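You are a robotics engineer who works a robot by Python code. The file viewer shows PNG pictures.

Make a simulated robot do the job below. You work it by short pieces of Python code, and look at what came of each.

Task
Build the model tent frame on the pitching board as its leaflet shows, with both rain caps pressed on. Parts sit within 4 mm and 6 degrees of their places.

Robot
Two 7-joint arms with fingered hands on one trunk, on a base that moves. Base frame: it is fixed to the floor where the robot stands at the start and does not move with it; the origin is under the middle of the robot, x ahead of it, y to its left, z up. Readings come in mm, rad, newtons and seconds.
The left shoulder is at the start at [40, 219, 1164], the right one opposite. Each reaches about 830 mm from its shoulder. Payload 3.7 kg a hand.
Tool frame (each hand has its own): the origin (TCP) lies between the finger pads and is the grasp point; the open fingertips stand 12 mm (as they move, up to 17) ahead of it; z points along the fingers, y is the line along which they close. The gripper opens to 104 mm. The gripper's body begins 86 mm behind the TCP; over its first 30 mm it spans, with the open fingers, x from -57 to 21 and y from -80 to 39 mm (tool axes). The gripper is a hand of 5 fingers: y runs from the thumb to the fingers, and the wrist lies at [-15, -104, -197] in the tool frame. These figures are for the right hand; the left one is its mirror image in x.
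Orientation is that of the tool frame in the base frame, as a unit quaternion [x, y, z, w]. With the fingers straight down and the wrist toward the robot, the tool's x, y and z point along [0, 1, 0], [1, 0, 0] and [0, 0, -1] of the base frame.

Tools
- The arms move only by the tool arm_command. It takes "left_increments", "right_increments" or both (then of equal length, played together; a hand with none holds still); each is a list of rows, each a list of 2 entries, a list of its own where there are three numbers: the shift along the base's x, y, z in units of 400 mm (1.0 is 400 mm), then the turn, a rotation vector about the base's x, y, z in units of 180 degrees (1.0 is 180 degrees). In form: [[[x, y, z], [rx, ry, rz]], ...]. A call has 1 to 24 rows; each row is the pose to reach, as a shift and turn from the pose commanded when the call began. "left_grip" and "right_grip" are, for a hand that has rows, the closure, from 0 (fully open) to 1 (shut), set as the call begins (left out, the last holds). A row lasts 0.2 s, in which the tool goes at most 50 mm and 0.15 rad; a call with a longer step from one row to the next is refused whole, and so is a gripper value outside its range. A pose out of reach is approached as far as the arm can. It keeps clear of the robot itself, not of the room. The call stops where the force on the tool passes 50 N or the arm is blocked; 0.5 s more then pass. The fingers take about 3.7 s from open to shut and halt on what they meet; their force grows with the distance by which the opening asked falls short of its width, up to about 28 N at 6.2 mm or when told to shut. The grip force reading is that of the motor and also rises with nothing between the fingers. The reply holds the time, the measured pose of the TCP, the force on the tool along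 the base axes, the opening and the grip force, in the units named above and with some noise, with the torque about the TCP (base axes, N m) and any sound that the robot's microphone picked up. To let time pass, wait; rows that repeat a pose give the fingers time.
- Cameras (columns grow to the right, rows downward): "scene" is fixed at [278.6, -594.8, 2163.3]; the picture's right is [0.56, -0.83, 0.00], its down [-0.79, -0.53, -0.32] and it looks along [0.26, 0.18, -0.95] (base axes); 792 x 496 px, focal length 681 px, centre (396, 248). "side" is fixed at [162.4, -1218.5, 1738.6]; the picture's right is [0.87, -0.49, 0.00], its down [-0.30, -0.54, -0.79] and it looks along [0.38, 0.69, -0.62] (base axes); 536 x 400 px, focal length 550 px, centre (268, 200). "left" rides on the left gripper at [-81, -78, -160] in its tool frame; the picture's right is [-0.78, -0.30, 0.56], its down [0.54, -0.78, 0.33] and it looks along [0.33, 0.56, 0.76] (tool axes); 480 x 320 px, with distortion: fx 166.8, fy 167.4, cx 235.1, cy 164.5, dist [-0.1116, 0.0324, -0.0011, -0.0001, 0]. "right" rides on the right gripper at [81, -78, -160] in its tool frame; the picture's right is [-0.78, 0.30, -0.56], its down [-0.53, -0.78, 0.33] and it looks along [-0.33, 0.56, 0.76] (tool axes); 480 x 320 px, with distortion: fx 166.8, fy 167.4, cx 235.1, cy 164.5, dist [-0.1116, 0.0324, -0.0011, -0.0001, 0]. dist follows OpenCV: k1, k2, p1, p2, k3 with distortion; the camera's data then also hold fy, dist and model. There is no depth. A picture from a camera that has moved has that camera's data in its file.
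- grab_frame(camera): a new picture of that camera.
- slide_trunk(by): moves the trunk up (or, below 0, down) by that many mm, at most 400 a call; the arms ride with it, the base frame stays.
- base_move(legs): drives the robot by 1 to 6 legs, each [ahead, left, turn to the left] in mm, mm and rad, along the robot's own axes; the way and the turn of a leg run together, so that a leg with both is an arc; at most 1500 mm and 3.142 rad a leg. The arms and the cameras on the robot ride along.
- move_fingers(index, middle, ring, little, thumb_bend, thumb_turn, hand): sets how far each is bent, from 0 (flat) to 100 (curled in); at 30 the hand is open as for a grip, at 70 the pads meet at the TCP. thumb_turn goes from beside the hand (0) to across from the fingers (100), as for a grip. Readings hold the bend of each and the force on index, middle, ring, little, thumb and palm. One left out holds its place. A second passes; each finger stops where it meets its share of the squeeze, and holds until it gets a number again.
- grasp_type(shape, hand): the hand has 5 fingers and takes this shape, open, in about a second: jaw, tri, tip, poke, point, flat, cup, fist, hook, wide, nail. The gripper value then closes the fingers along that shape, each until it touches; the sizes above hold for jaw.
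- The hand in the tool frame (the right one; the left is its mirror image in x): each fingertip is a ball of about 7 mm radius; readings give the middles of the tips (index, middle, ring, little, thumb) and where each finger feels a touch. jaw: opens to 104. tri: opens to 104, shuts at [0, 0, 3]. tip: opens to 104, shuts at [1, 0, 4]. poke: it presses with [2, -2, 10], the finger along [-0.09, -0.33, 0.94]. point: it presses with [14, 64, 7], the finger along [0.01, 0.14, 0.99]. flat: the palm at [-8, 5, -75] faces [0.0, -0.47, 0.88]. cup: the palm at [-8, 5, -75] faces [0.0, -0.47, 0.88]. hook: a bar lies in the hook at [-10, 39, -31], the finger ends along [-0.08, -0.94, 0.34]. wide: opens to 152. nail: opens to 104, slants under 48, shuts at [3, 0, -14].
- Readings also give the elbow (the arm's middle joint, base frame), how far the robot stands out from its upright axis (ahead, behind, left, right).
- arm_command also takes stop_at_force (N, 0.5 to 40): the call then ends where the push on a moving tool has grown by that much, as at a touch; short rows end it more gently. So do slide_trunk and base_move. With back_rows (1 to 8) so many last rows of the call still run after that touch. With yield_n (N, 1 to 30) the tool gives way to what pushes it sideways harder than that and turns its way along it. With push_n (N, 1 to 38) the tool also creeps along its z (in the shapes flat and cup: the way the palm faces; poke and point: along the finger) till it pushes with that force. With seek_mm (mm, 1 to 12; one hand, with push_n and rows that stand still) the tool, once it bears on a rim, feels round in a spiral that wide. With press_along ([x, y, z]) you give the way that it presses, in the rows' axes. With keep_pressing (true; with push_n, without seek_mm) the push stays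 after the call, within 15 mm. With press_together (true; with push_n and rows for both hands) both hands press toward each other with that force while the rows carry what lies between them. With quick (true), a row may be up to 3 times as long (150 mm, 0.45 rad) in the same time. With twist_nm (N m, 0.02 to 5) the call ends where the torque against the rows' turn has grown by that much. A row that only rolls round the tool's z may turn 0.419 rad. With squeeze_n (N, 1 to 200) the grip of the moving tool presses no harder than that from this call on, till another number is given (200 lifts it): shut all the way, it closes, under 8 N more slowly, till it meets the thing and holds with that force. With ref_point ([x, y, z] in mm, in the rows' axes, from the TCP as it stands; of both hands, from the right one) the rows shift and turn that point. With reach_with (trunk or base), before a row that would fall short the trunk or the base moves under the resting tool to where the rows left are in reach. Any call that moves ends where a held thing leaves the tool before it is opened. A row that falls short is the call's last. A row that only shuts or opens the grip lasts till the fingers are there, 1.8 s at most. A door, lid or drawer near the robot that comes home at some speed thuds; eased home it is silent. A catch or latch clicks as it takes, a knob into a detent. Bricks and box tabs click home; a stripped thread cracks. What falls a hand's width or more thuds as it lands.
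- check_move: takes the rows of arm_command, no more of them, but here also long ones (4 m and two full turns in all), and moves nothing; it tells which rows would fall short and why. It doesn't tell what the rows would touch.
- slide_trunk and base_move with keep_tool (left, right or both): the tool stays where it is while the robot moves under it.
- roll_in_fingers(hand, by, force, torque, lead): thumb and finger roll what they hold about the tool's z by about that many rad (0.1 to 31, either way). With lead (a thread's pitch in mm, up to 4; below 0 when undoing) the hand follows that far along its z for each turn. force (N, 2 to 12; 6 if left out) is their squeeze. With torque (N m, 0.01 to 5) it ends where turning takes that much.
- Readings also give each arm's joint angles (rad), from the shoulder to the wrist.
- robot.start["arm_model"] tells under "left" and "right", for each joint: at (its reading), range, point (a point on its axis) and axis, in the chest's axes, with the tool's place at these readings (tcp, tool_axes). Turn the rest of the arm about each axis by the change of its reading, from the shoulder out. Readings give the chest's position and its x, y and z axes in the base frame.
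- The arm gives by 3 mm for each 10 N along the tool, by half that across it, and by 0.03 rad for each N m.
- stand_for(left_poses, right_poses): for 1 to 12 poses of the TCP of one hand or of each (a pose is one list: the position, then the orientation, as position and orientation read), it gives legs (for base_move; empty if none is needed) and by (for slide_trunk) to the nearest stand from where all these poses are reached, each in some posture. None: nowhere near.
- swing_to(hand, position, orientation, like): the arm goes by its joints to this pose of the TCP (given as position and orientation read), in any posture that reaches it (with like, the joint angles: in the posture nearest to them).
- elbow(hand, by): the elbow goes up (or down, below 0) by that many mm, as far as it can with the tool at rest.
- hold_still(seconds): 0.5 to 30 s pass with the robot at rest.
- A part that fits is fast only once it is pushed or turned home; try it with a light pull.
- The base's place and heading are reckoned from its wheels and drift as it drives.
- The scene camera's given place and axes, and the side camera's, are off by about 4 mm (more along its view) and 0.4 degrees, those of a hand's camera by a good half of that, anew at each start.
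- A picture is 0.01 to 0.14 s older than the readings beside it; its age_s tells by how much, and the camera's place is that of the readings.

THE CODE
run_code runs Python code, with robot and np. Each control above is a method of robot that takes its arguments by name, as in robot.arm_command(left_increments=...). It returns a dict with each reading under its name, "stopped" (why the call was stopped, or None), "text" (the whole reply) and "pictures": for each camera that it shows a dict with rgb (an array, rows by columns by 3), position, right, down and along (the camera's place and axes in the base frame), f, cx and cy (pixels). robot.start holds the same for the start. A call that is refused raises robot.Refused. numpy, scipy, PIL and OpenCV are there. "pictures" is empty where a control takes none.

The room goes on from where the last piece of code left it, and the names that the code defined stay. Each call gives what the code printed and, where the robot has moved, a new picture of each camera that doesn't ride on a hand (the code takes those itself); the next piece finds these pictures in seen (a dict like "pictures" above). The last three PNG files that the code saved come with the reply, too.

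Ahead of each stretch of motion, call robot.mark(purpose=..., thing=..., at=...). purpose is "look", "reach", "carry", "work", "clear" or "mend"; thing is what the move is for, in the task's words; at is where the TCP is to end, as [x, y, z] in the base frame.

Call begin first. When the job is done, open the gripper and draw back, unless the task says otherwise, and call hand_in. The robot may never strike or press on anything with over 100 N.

Request:
begin()

```text
The code runs in /workdir/runs/start0.
time_s: 0.0
left_position: [529.1, -3.7, 1113.2]
left_orientation: [0.707, 0.707, -0.001, 0.0]
left_force: [0.0, -0.4, -0.1]
left_ft_torque: [-0.03, -0.02, -0.04]
left_opening: 103.4
left_finger_force: 0.0
left_shape: jaw
left_bend: [30.0, 30.0, 30.0, 30.0, 30.0, 97.0]
left_finger forces: [0.0, 0.0, 0.0, 0.0, 0.0, 0.0]
left_fingertips: [[-4.7, 59.0, 2.6], [10.4, 59.8, 3.8], [27.9, 60.3, -0.1], [43.7, 56.6, -18.5], [0.5, -59.7, 2.5]]
left_joint angles: [1.73, 0.257, -1.295, 1.578, -2.046, 1.698, -1.916]
left_elbow: [345.6, 280.3, 1219.0]
right_position: [328.9, -347.0, 1110.0]
right_orientation: [0.707, 0.707, 0.0, -0.001]
right_force: [0.2, -0.2, 0.0]
right_ft_torque: [0.0, 0.02, -0.03]
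right_opening: 103.6
right_finger_force: 0.0
right_shape: jaw
right_bend: [30.0, 30.0, 30.0, 30.0, 30.0, 97.0]
right_finger forces: [0.1, 0.1, 0.0, 0.0, 0.0, 0.0]
right_fingertips: [[5.7, 57.4, 3.2], [-10.8, 59.2, 4.5], [-28.6, 59.2, 0.0], [-43.2, 57.2, -18.8], [0.5, -59.5, 1.8]]
right_joint angles: [0.501, 1.309, 0.314, 2.353, 1.496, -1.868, 0.71]
right_elbow: [94.2, -527.1, 1106.3]
trunk travel left (down, up): [-401.0, 71.0]
robot x, y, heading: [-2.4, -0.5, -0.002]
stands out: [605.0, 343.0, 346.0, 604.0]
chest position: [1.7, -2.4, 1162.9]
chest axes: [[1.0, 0.0, -0.0017], [0.0, 1.0, 0.0017], [0.0017, -0.0017, 1.0]]
at 0 s; pictures: scene, side
```

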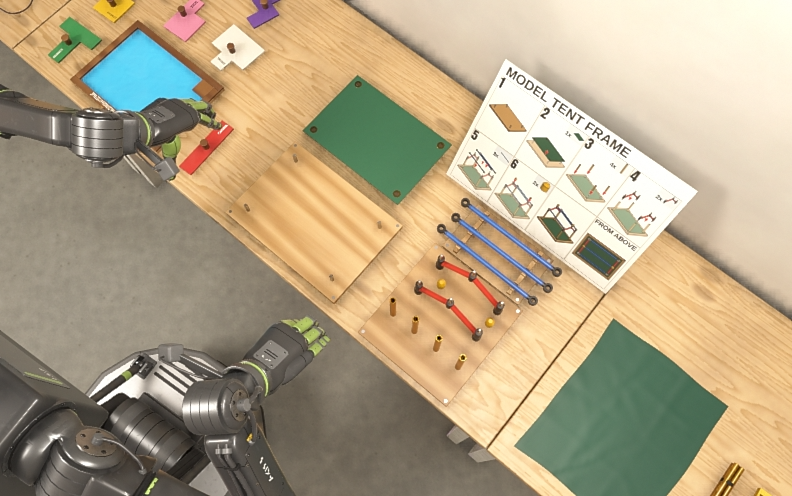

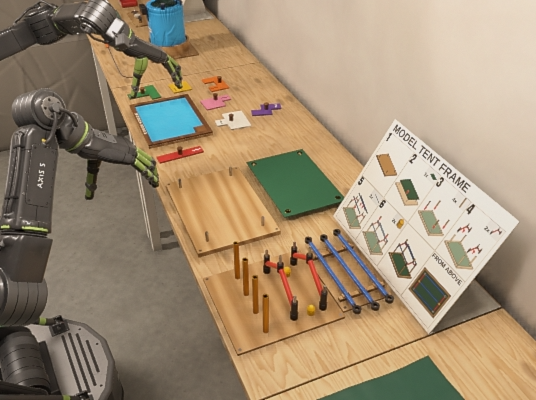

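```python
from PIL import Image
import cv2
print(robot.start.keys())
P=robot.start['pictures']
for k,v in P.items():
    print(k,{a:(b if a!='rgb' else b.shape) for a,b in v.items()})
def crop(p,box,s,name):
    im=Image.fromarray(p['rgb'] if isinstance(p,dict) else p).crop(box)
    im=im.resize((int(im.width*s),int(im.height*s)),Image.LANCZOS); im.save(name)
crop(P['scene'],(435,50,705,300),5,'a.png')
crop(P['side'],(325,110,525,340),5,'b.png')
crop(P['scene'],(350,180,580,410),5,'c.png')
print(robot.start['arm_model'])
```

```text
dict_keys(['stopped', 'text', 'time_s', 'left_position', 'left_orientation', 'left_force', 'left_ft_torque', 'left_opening', 'left_finger_force', 'left_shape', 'left_bend', 'left_finger forces', 'left_fingertips', 'left_joint angles', 'left_elbow', 'right_position', 'right_orientation', 'right_force', 'right_ft_torque', 'right_opening', 'right_finger_force', 'right_shape', 'right_bend', 'right_finger forces', 'right_fingertips', 'right_joint angles', 'right_elbow', 'trunk travel left (down, up)', 'robot x, y, heading', 'stands out', 'chest position', 'chest axes', 'pictures', 'arm_model'])
scene {'position': array([ 278.6, -594.8, 2163.3]), 'right': array([ 0.556 , -0.8312,  0.    ]), 'down': array([-0.7884, -0.5273, -0.3169]), 'along': array([ 0.2634,  0.1762, -0.9485]), 'f': 681.4, 'cx': 396.0, 'cy': 248.0, 'age_s': 0.066, 'rgb': (496, 792, 3)}
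right {'position': array([ 252. , -265.9, 1270.7]), 'right': array([ 0.2971, -0.7767,  0.5554]), 'down': array([-0.7776, -0.5344, -0.3314]), 'along': array([ 0.5541, -0.3334, -0.7627]), 'f': 166.8, 'cx': 235.1, 'cy': 164.5, 'fy': 167.4, 'dist': array([-1.116e-01,  3.240e-02, -1.100e-03, -1.000e-04,  0.000e+00]), 'model': 'radial', 'age_s': 0.04, 'rgb': (320, 480, 3)}
left {'position': array([ 450.9,  -85.5, 1272.8]), 'right': array([-0.2967, -0.7763, -0.5562]), 'down': array([-0.7768,  0.535 , -0.3323]), 'along': array([ 0.5556,  0.3335, -0.7617]), 'f': 166.8, 'cx': 235.1, 'cy': 164.5, 'fy': 167.4, 'dist': array([-1.116e-01,  3.240e-02, -1.100e-03, -1.000e-04,  0.000e+00]), 'model': 'radial', 'age_s': 0.028, 'rgb': (320, 480, 3)}
side {'position': array([  162.4, -1218.5,  1738.6]), 'right': array([ 0.8725, -0.4887,  0.    ]), 'down': array([-0.3017, -0.5386, -0.7867]), 'along': array([ 0.3845,  0.6864, -0.6173]), 'f': 549.5, 'cx': 268.0, 'cy': 200.0, 'age_s': 0.046, 'rgb': (400, 536, 3)}
{'left': {'at': [1.72927, 0.25709, -1.29538, 1.57848, -2.04553, 1.69873, -1.91707], 'range': [[-1.15192, 2.96706], [-0.40143, 2.56563], [-2.56563, 2.56563], [0.03491, 2.51327], [-2.86234, 2.86234], [-2.00713, 2.00713], [-3.00197, 3.00197]], 'point': [[38.1, 152.7, 0.4], [38.1, 221.2, 0.3], [128.9, 245.4, 14.9], [344.9, 283.3, 55.2], [381.9, 200.9, 87.2], [419.9, 15.3, 148.5], [453.2, 15.2, 104.7]], 'axis': [[0.0, -1.0, 0.0017], [-0.1595, 0.0017, 0.9872], [-0.9548, -0.2545, -0.1538], [0.2217, -0.2646, -0.9385], [-0.1908, 0.9321, -0.3079], [0.7492, 0.341, 0.5678], [-0.6047, 0.0024, 0.7964]], 'slides': [False, False, False, False, False, False, False], 'tcp': [525.1, -0.3, -48.3], 'tool_axes': [[0.0001, 1.0, -0.0029], [1.0, -0.0001, 0.0037], [0.0037, -0.0029, -1.0]]}, 'right': {'at': [0.50039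, 1.30882, 0.31416, 2.35288, 1.49592, -1.86733, 0.71035], 'range': [[-1.15192, 2.96706], [-0.40143, 2.56563], [-2.56563, 2.56563], [0.03491, 2.51327], [-2.86234, 2.86234], [-2.00713, 2.00713], [-3.00197, 3.00197]], 'point': [[38.1, -148.6, 0.9], [38.1, -217.1, 1.0], [49.9, -309.1, -20.4], [91.4, -525.2, -56.1], [140.6, -481.4, 13.6], [220.5, -357.0, 146.8], [253.7, -357.1, 103.0]], 'axis': [[0.0, -1.0, 0.0017], [-0.8766, -0.0008, -0.4813], [0.1246, -0.9663, -0.2254], [-0.7129, -0.2452, 0.657], [0.4017, 0.6251, 0.6692], [0.5198, -0.7573, 0.3953], [0.6036, -0.0019, -0.7973]], 'slides': [False, False, False, False, False, False, False], 'tcp': [325.4, -342.4, -50.2], 'tool_axes': [[0.0002, 1.0, -0.0022], [1.0, -0.0002, 0.0023], [0.0023, -0.0022, -1.0]]}}
at 0 s; pictures: a.png, b.png, c.png
```

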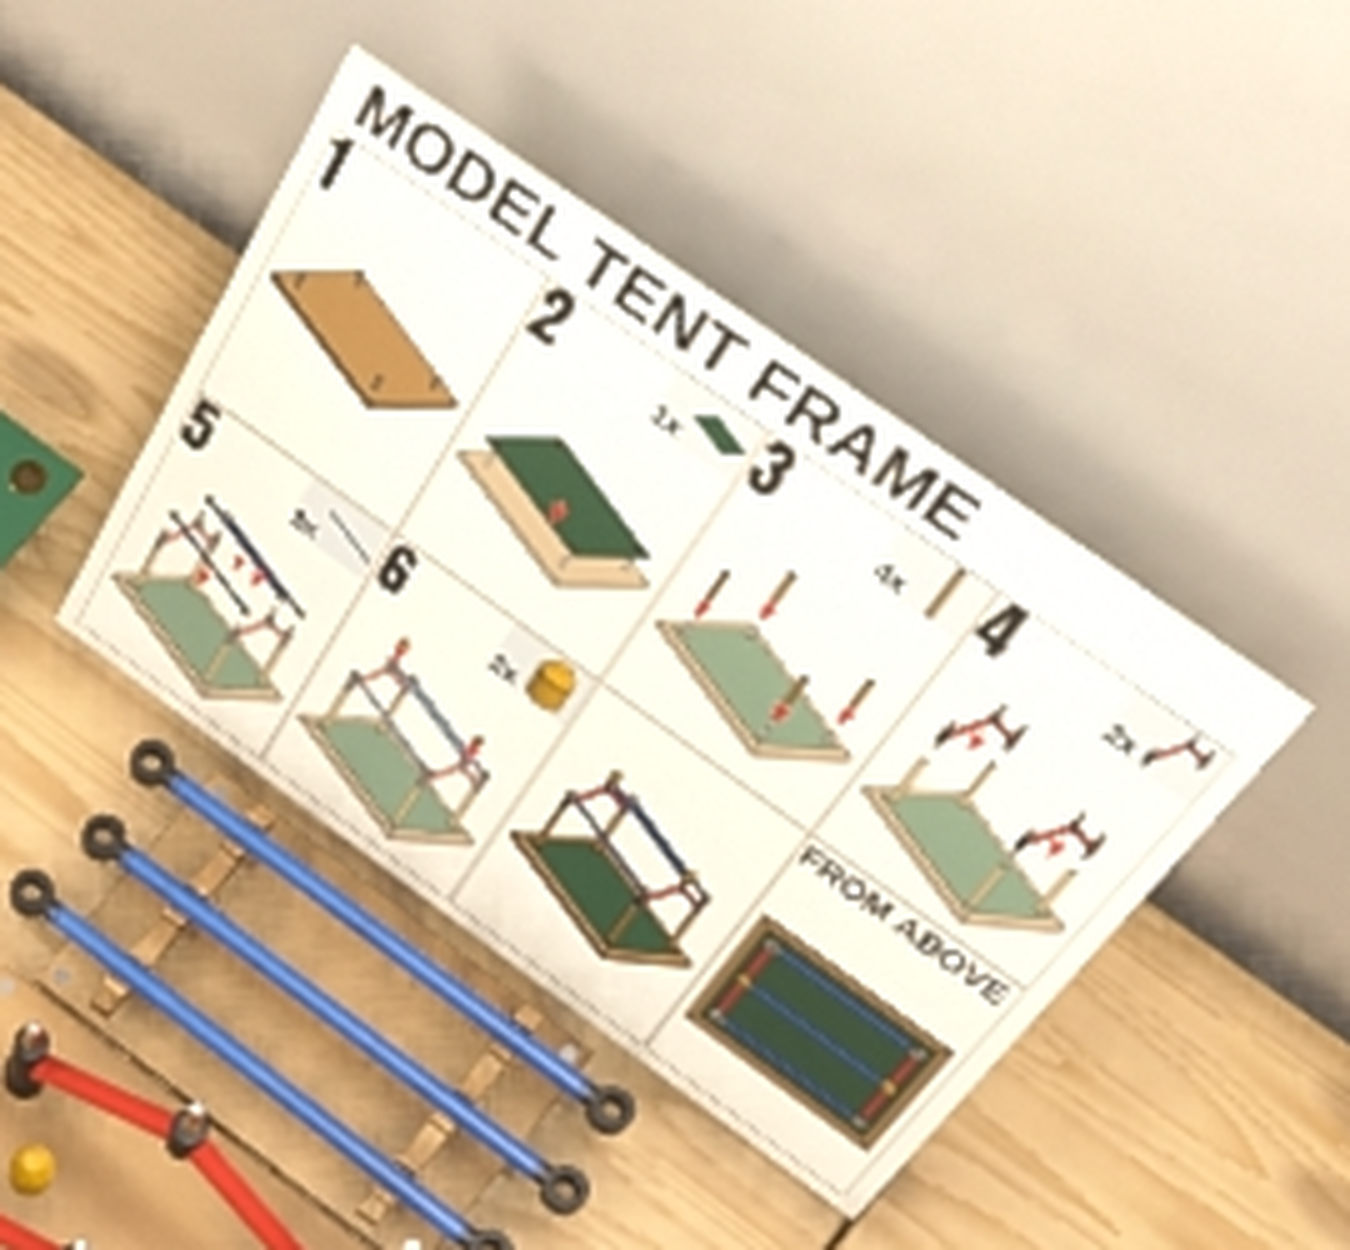

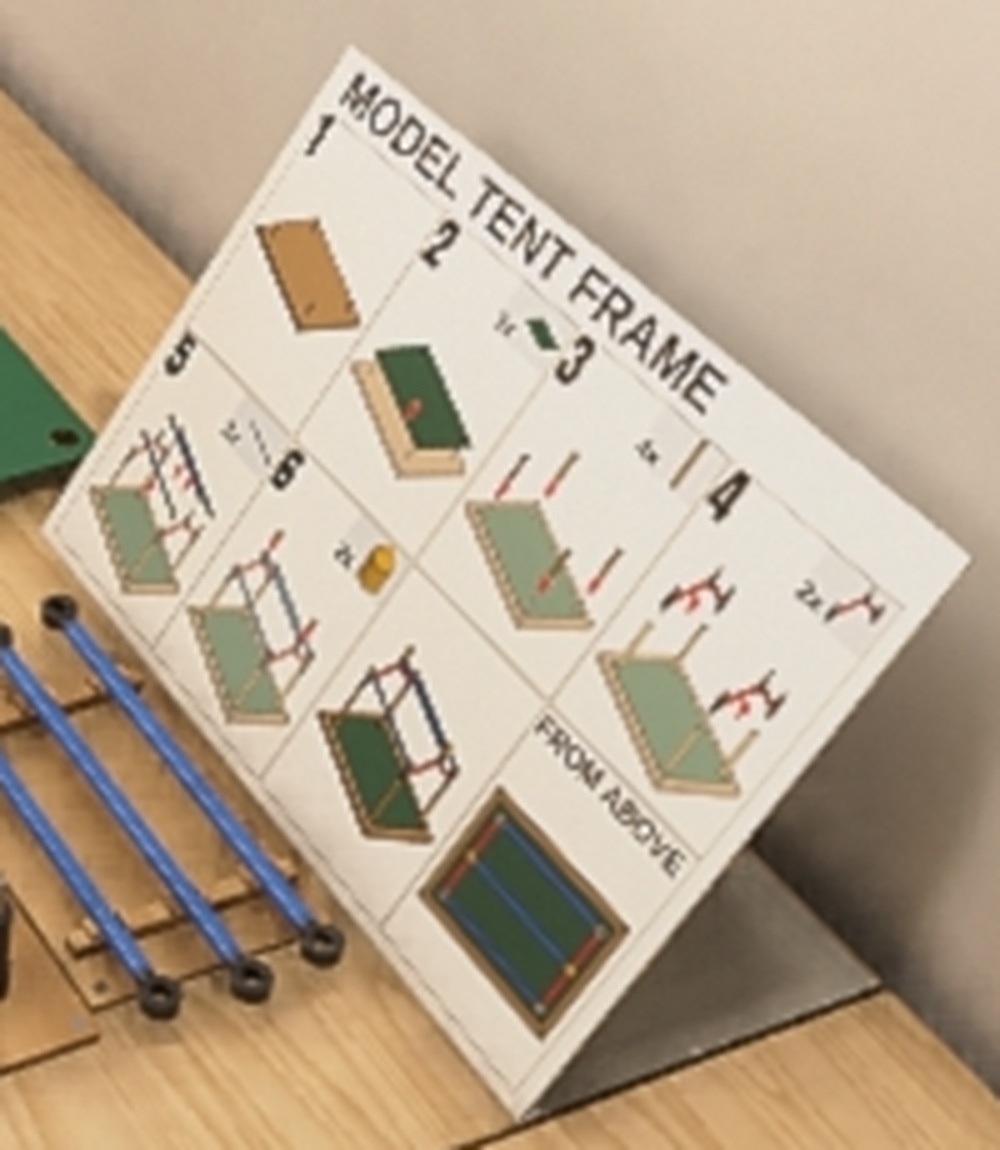

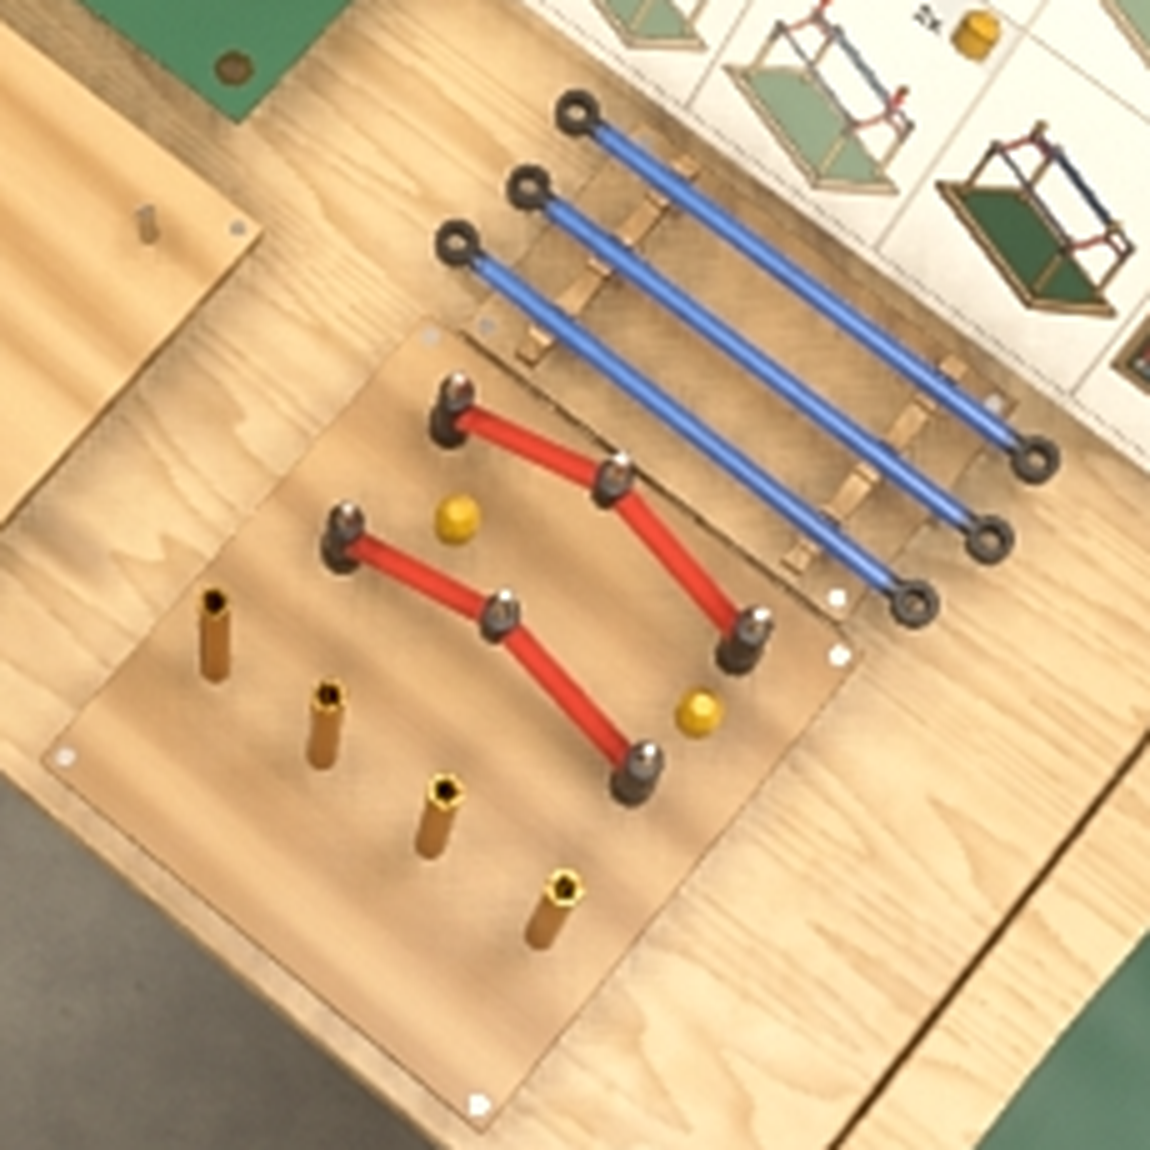

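```python
crop(P['side'],(190,210,410,370),6,'a.png')
crop(P['side'],(150,135,360,270),6,'b.png')
Image.fromarray(np.vstack([P['left']['rgb'],P['right']['rgb']])).resize((960,1280),Image.LANCZOS).save('c.png')
```

```text
at 0 s; pictures: a.png, b.png, c.png
```

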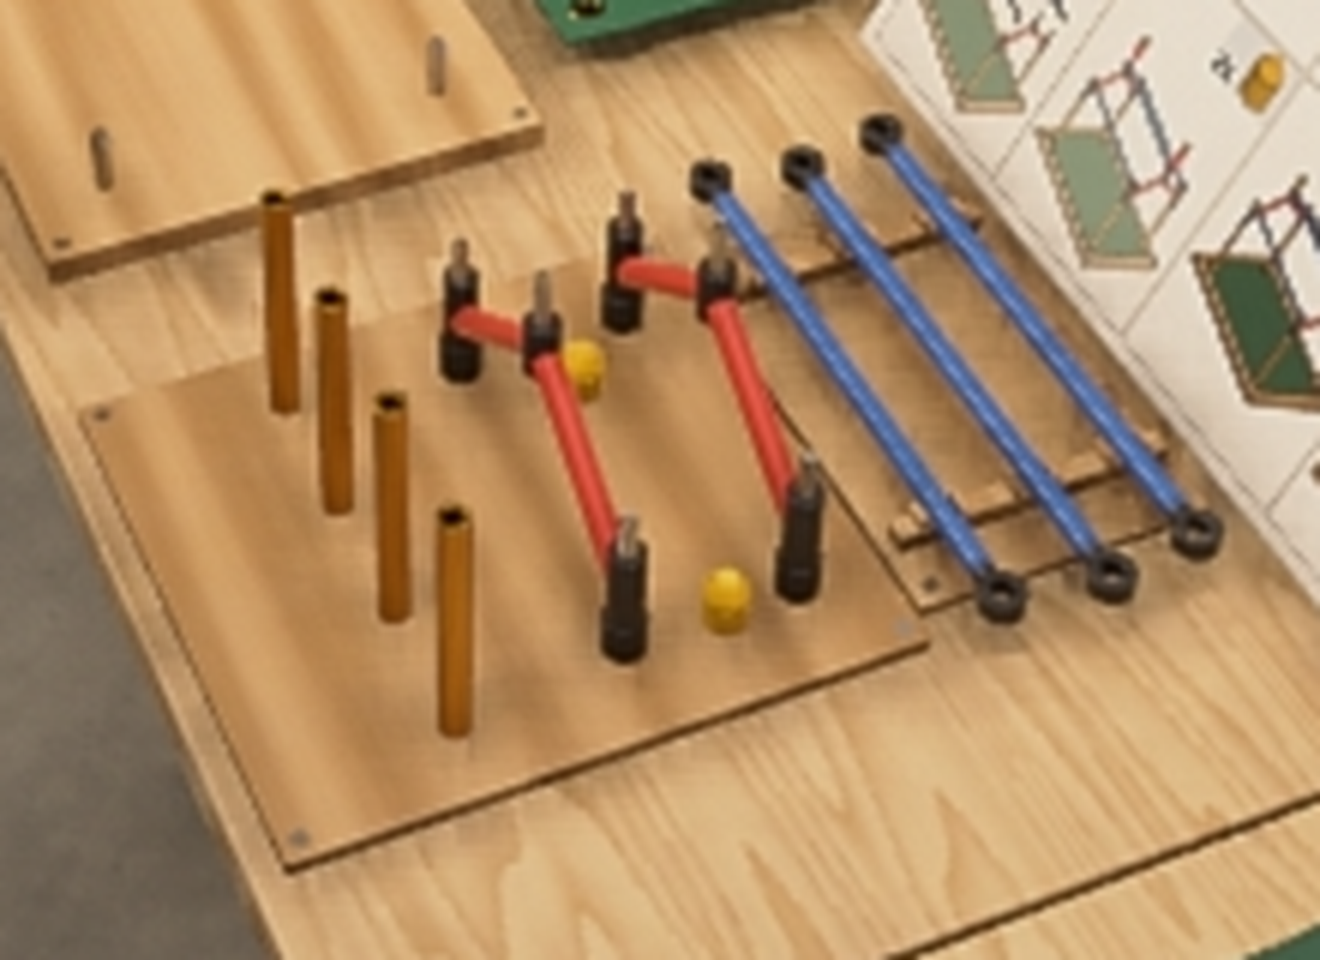

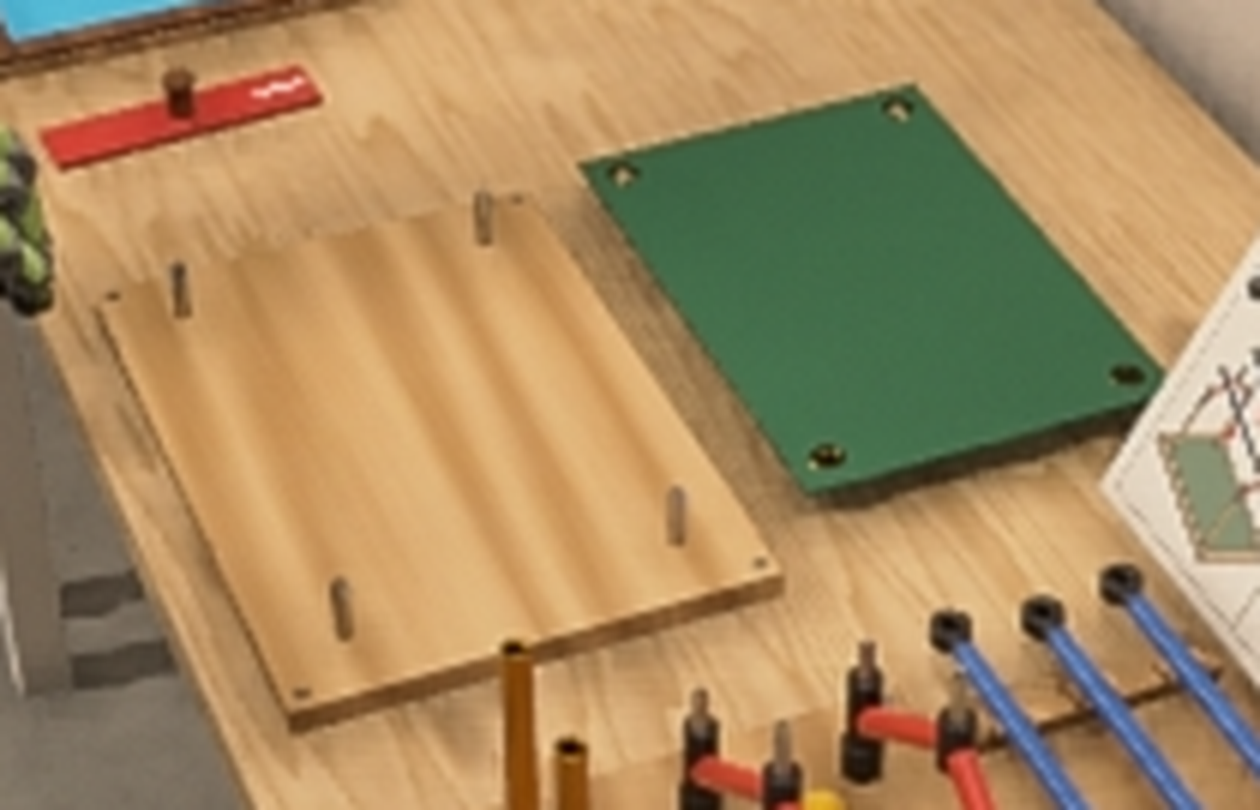

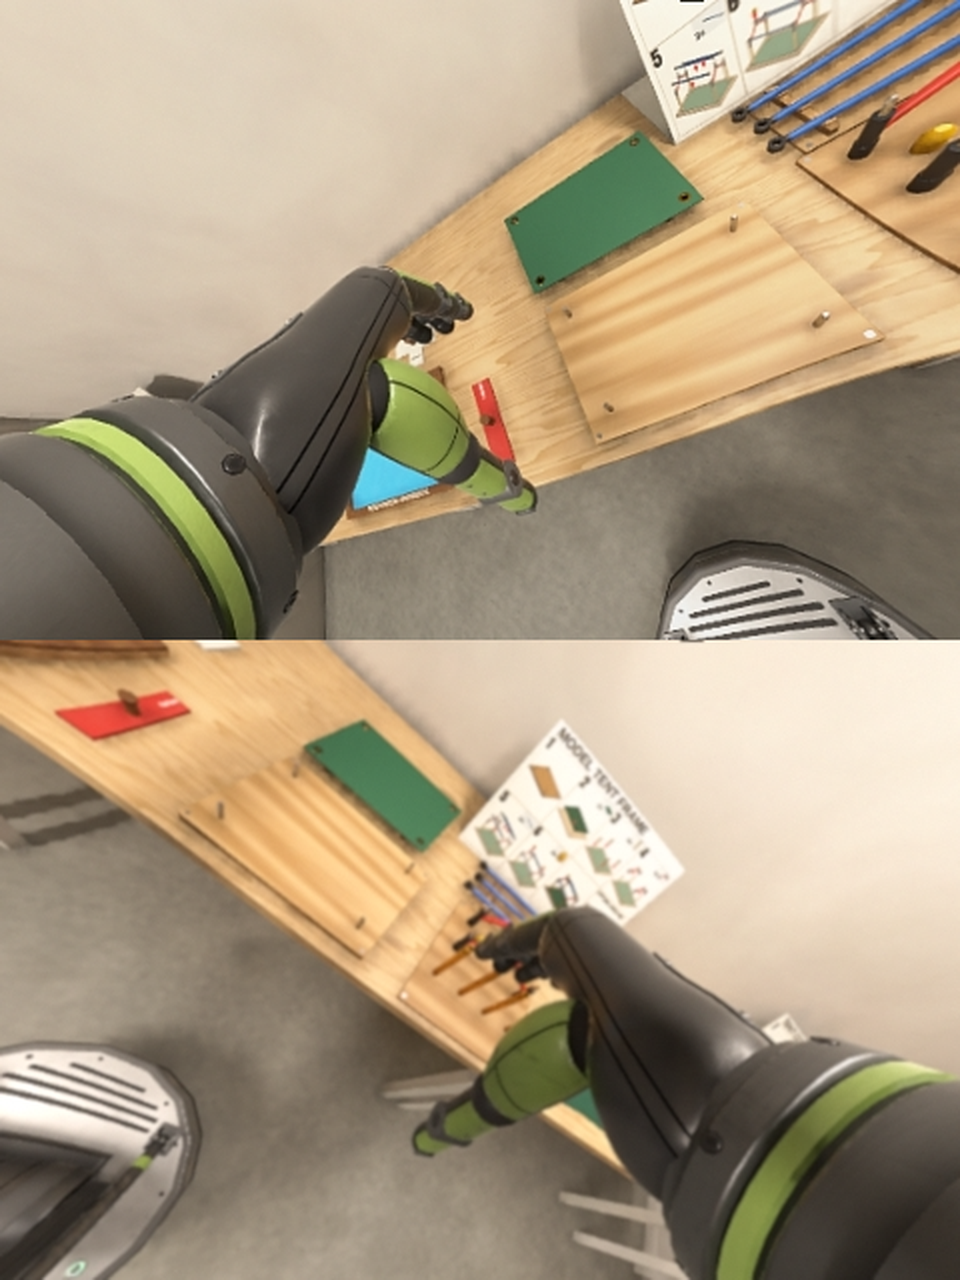

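```python
from PIL import ImageDraw
import time
def grab(cam,n=1):
    ims=[]
    for i in range(n):
        r=robot.grab_frame(camera=cam)
        p=r['pictures'][cam]; ims.append(p['rgb'].astype(float))
    p=dict(p); p['rgb']=np.clip(np.mean(ims,0)+.5,0,255).astype(np.uint8); p['f32']=np.mean(ims,0)
    return p
t=time.time()
r=robot.grab_frame(camera='scene'); print({k:v for k,v in r.items() if k!='pictures'})
A0={c:grab(c,8) for c in ['scene','side','left','right']}
print(time.time()-t)
def proj(p,X):
    X=np.atleast_2d(np.array(X,float))-p['position']
    x=X@p['right']/(X@p['along']); y=X@p['down']/(X@p['along'])
    if 'dist' in p:
        k1,k2,p1,p2,k3=p['dist']; r2=x*x+y*y; d=1+k1*r2+k2*r2*r2+k3*r2**3
        x,y=x*d+2*p1*x*y+p2*(r2+2*x*x), y*d+p1*(r2+2*y*y)+2*p2*x*y
    return np.c_[p['f']*x+p['cx'],p.get('fy',p['f'])*y+p['cy']]
def ray(p,uv):
    x=(uv[0]-p['cx'])/p['f']; y=(uv[1]-p['cy'])/p.get('fy',p['f'])
    if 'dist' in p:
        k1,k2,p1,p2,k3=p['dist']; x0,y0=x,y
        for i in range(50):
            r2=x*x+y*y; d=1+k1*r2+k2*r2*r2+k3*r2**3
            x,y=(x0-2*p1*x*y-p2*(r2+2*x*x))/d,(y0-p1*(r2+2*y*y)-2*p2*x*y)/d
    v=p['along']+x*p['right']+y*p['down']; return np.array(p['position'],float),v/np.linalg.norm(v)
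def onz(p,uv,z):
    o,v=ray(p,uv); return o+v*(z-o[2])/v[2]
def tri(obs):
    A=np.zeros((3,3));b=np.zeros(3)
    for p,uv in obs:
        o,v=ray(p,uv); M=np.eye(3)-np.outer(v,v); A+=M;b+=M@o
    X=np.linalg.solve(A,b)
    return X,[np.round(proj(p,X)[0]-uv,1) for p,uv in obs]
def gcrop(p,box,s,name=None,step=10,pts=None):
    # coordinates: continuous, pixel edges at integers
    im=Image.fromarray(p['rgb'] if isinstance(p,dict) else p).crop(box)
    im=im.resize((int(im.width*s),int(im.height*s)),Image.BICUBIC); d=ImageDraw.Draw(im)
    if step:
      for u in range((box[0]//step+1)*step,box[2],step):
        d.line([((u-box[0])*s,0),((u-box[0])*s,8)],fill=(255,0,255)); d.text(((u-box[0])*s+2,8),str(u),fill=(255,0,255))
        for v in range((box[1]//step+1)*step,box[3],step):
            x,y=(u-box[0])*s,(v-box[1])*s; d.line([(x-2,y),(x+2,y)],fill=(255,0,255)); d.line([(x,y-2),(x,y+2)],fill=(255,0,255))
      for v in range((box[1]//step+1)*step,box[3],step):
        d.text((2,(v-box[1])*s-5),str(v),fill=(255,0,255))
    if pts is not None:
        for u,v in pts:
            x,y=(u-box[0])*s,(v-box[1])*s; d.ellipse([x-2,y-2,x+2,y+2],fill=(0,255,255))
    if name: im.save(name)
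    return im
gcrop(A0['scene'],(220,65,460,310),5,'a.png')
gcrop(A0['left'],(240,50,480,230),5,'b.png')
gcrop(A0['right'],(80,30,280,200),6,'c.png')
```

```text
{'stopped': None, 'text': 'taken', 'taken': ''}
8.738907098770142
at 0 s; pictures: a.png, b.png, c.png
```

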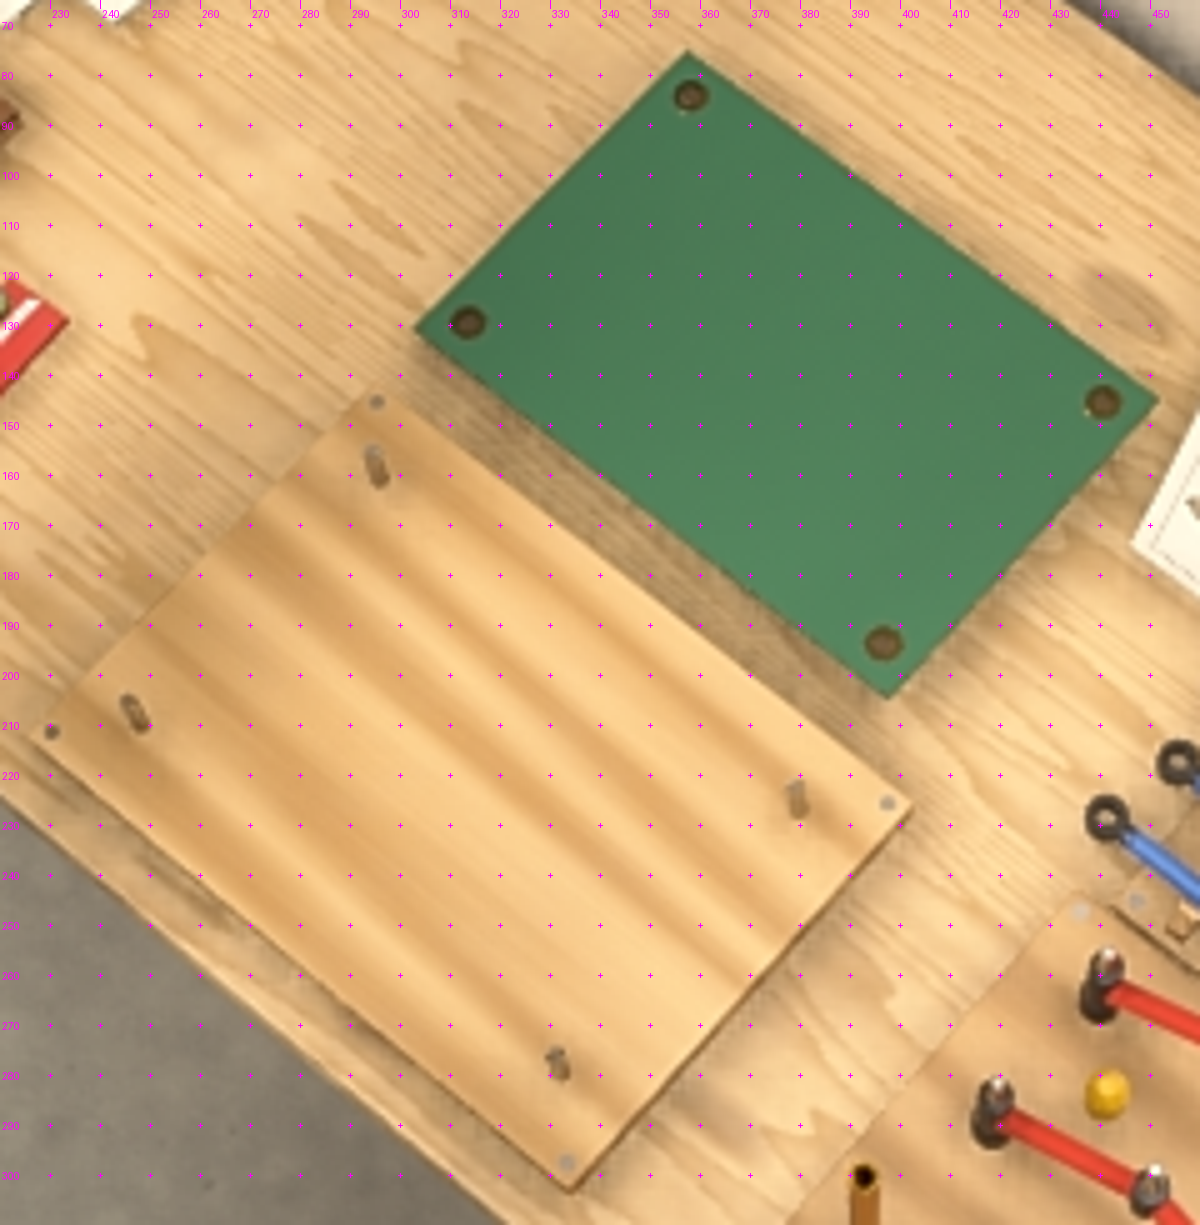

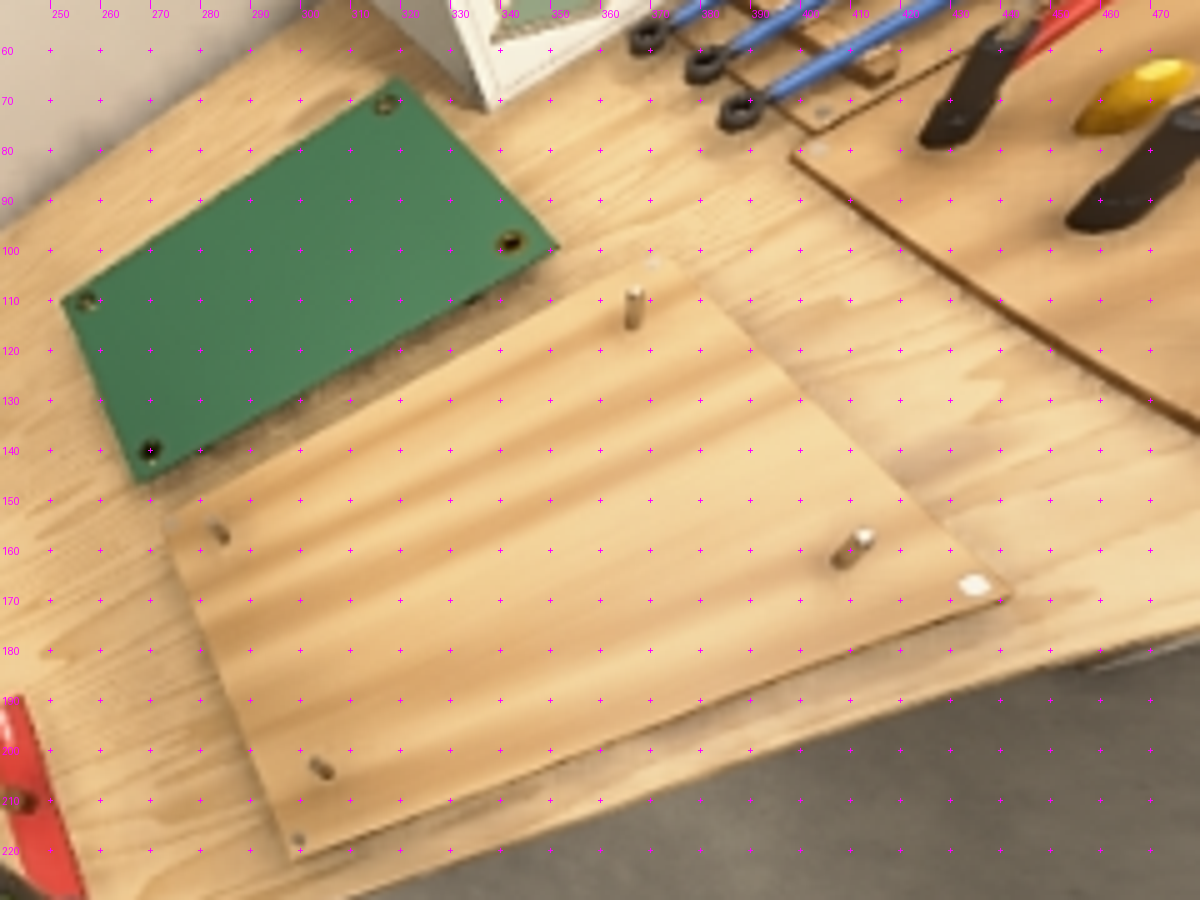

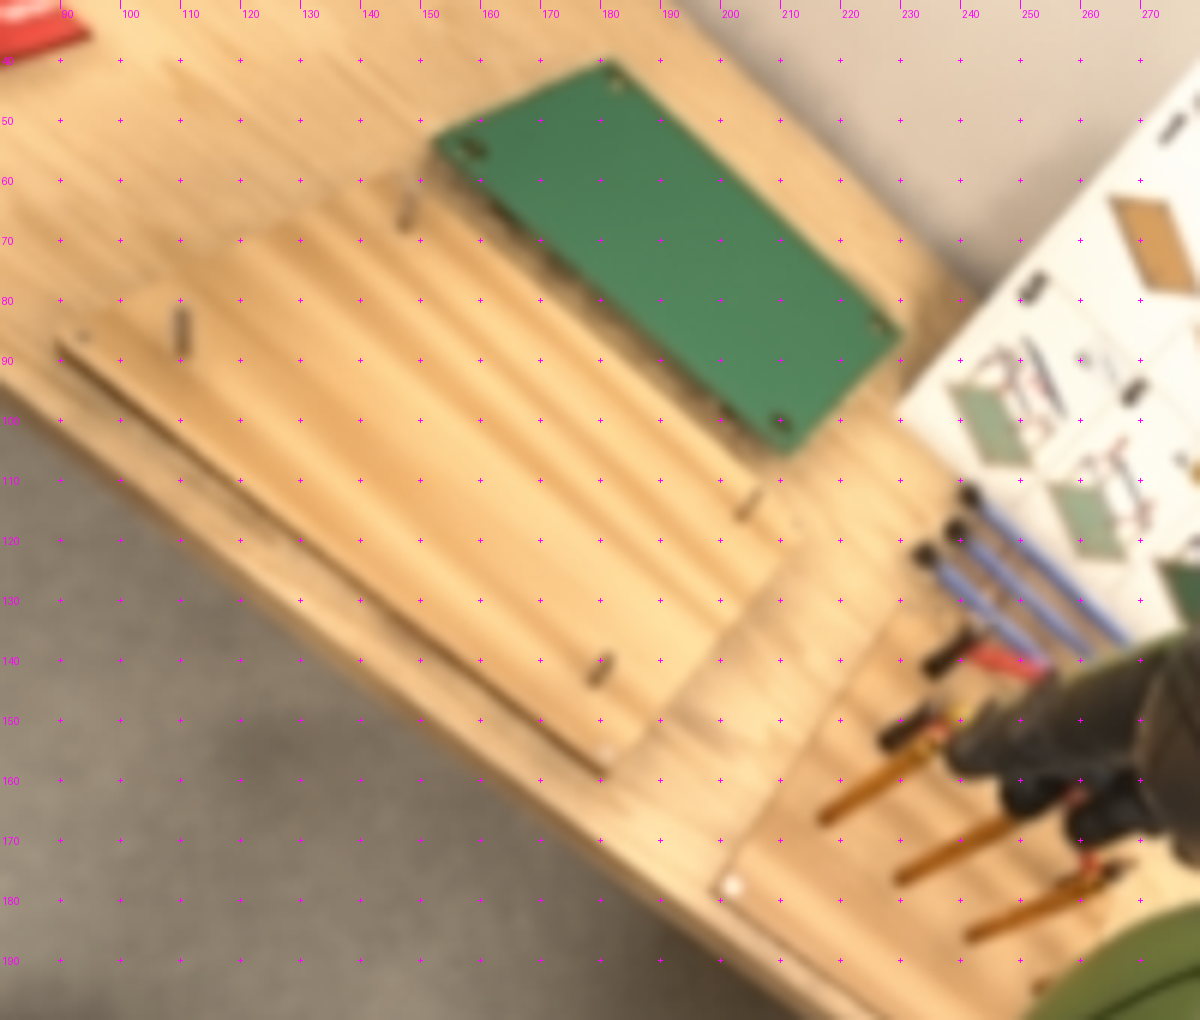

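```python
gcrop(A0['side'],(160,140,350,265),7,'a.png')
gcrop(A0['side'],(195,220,400,360),7,'b.png')
gcrop(A0['scene'],(355,190,570,410),6,'c.png')
```

```text
at 0 s; pictures: a.png, b.png, c.png
```

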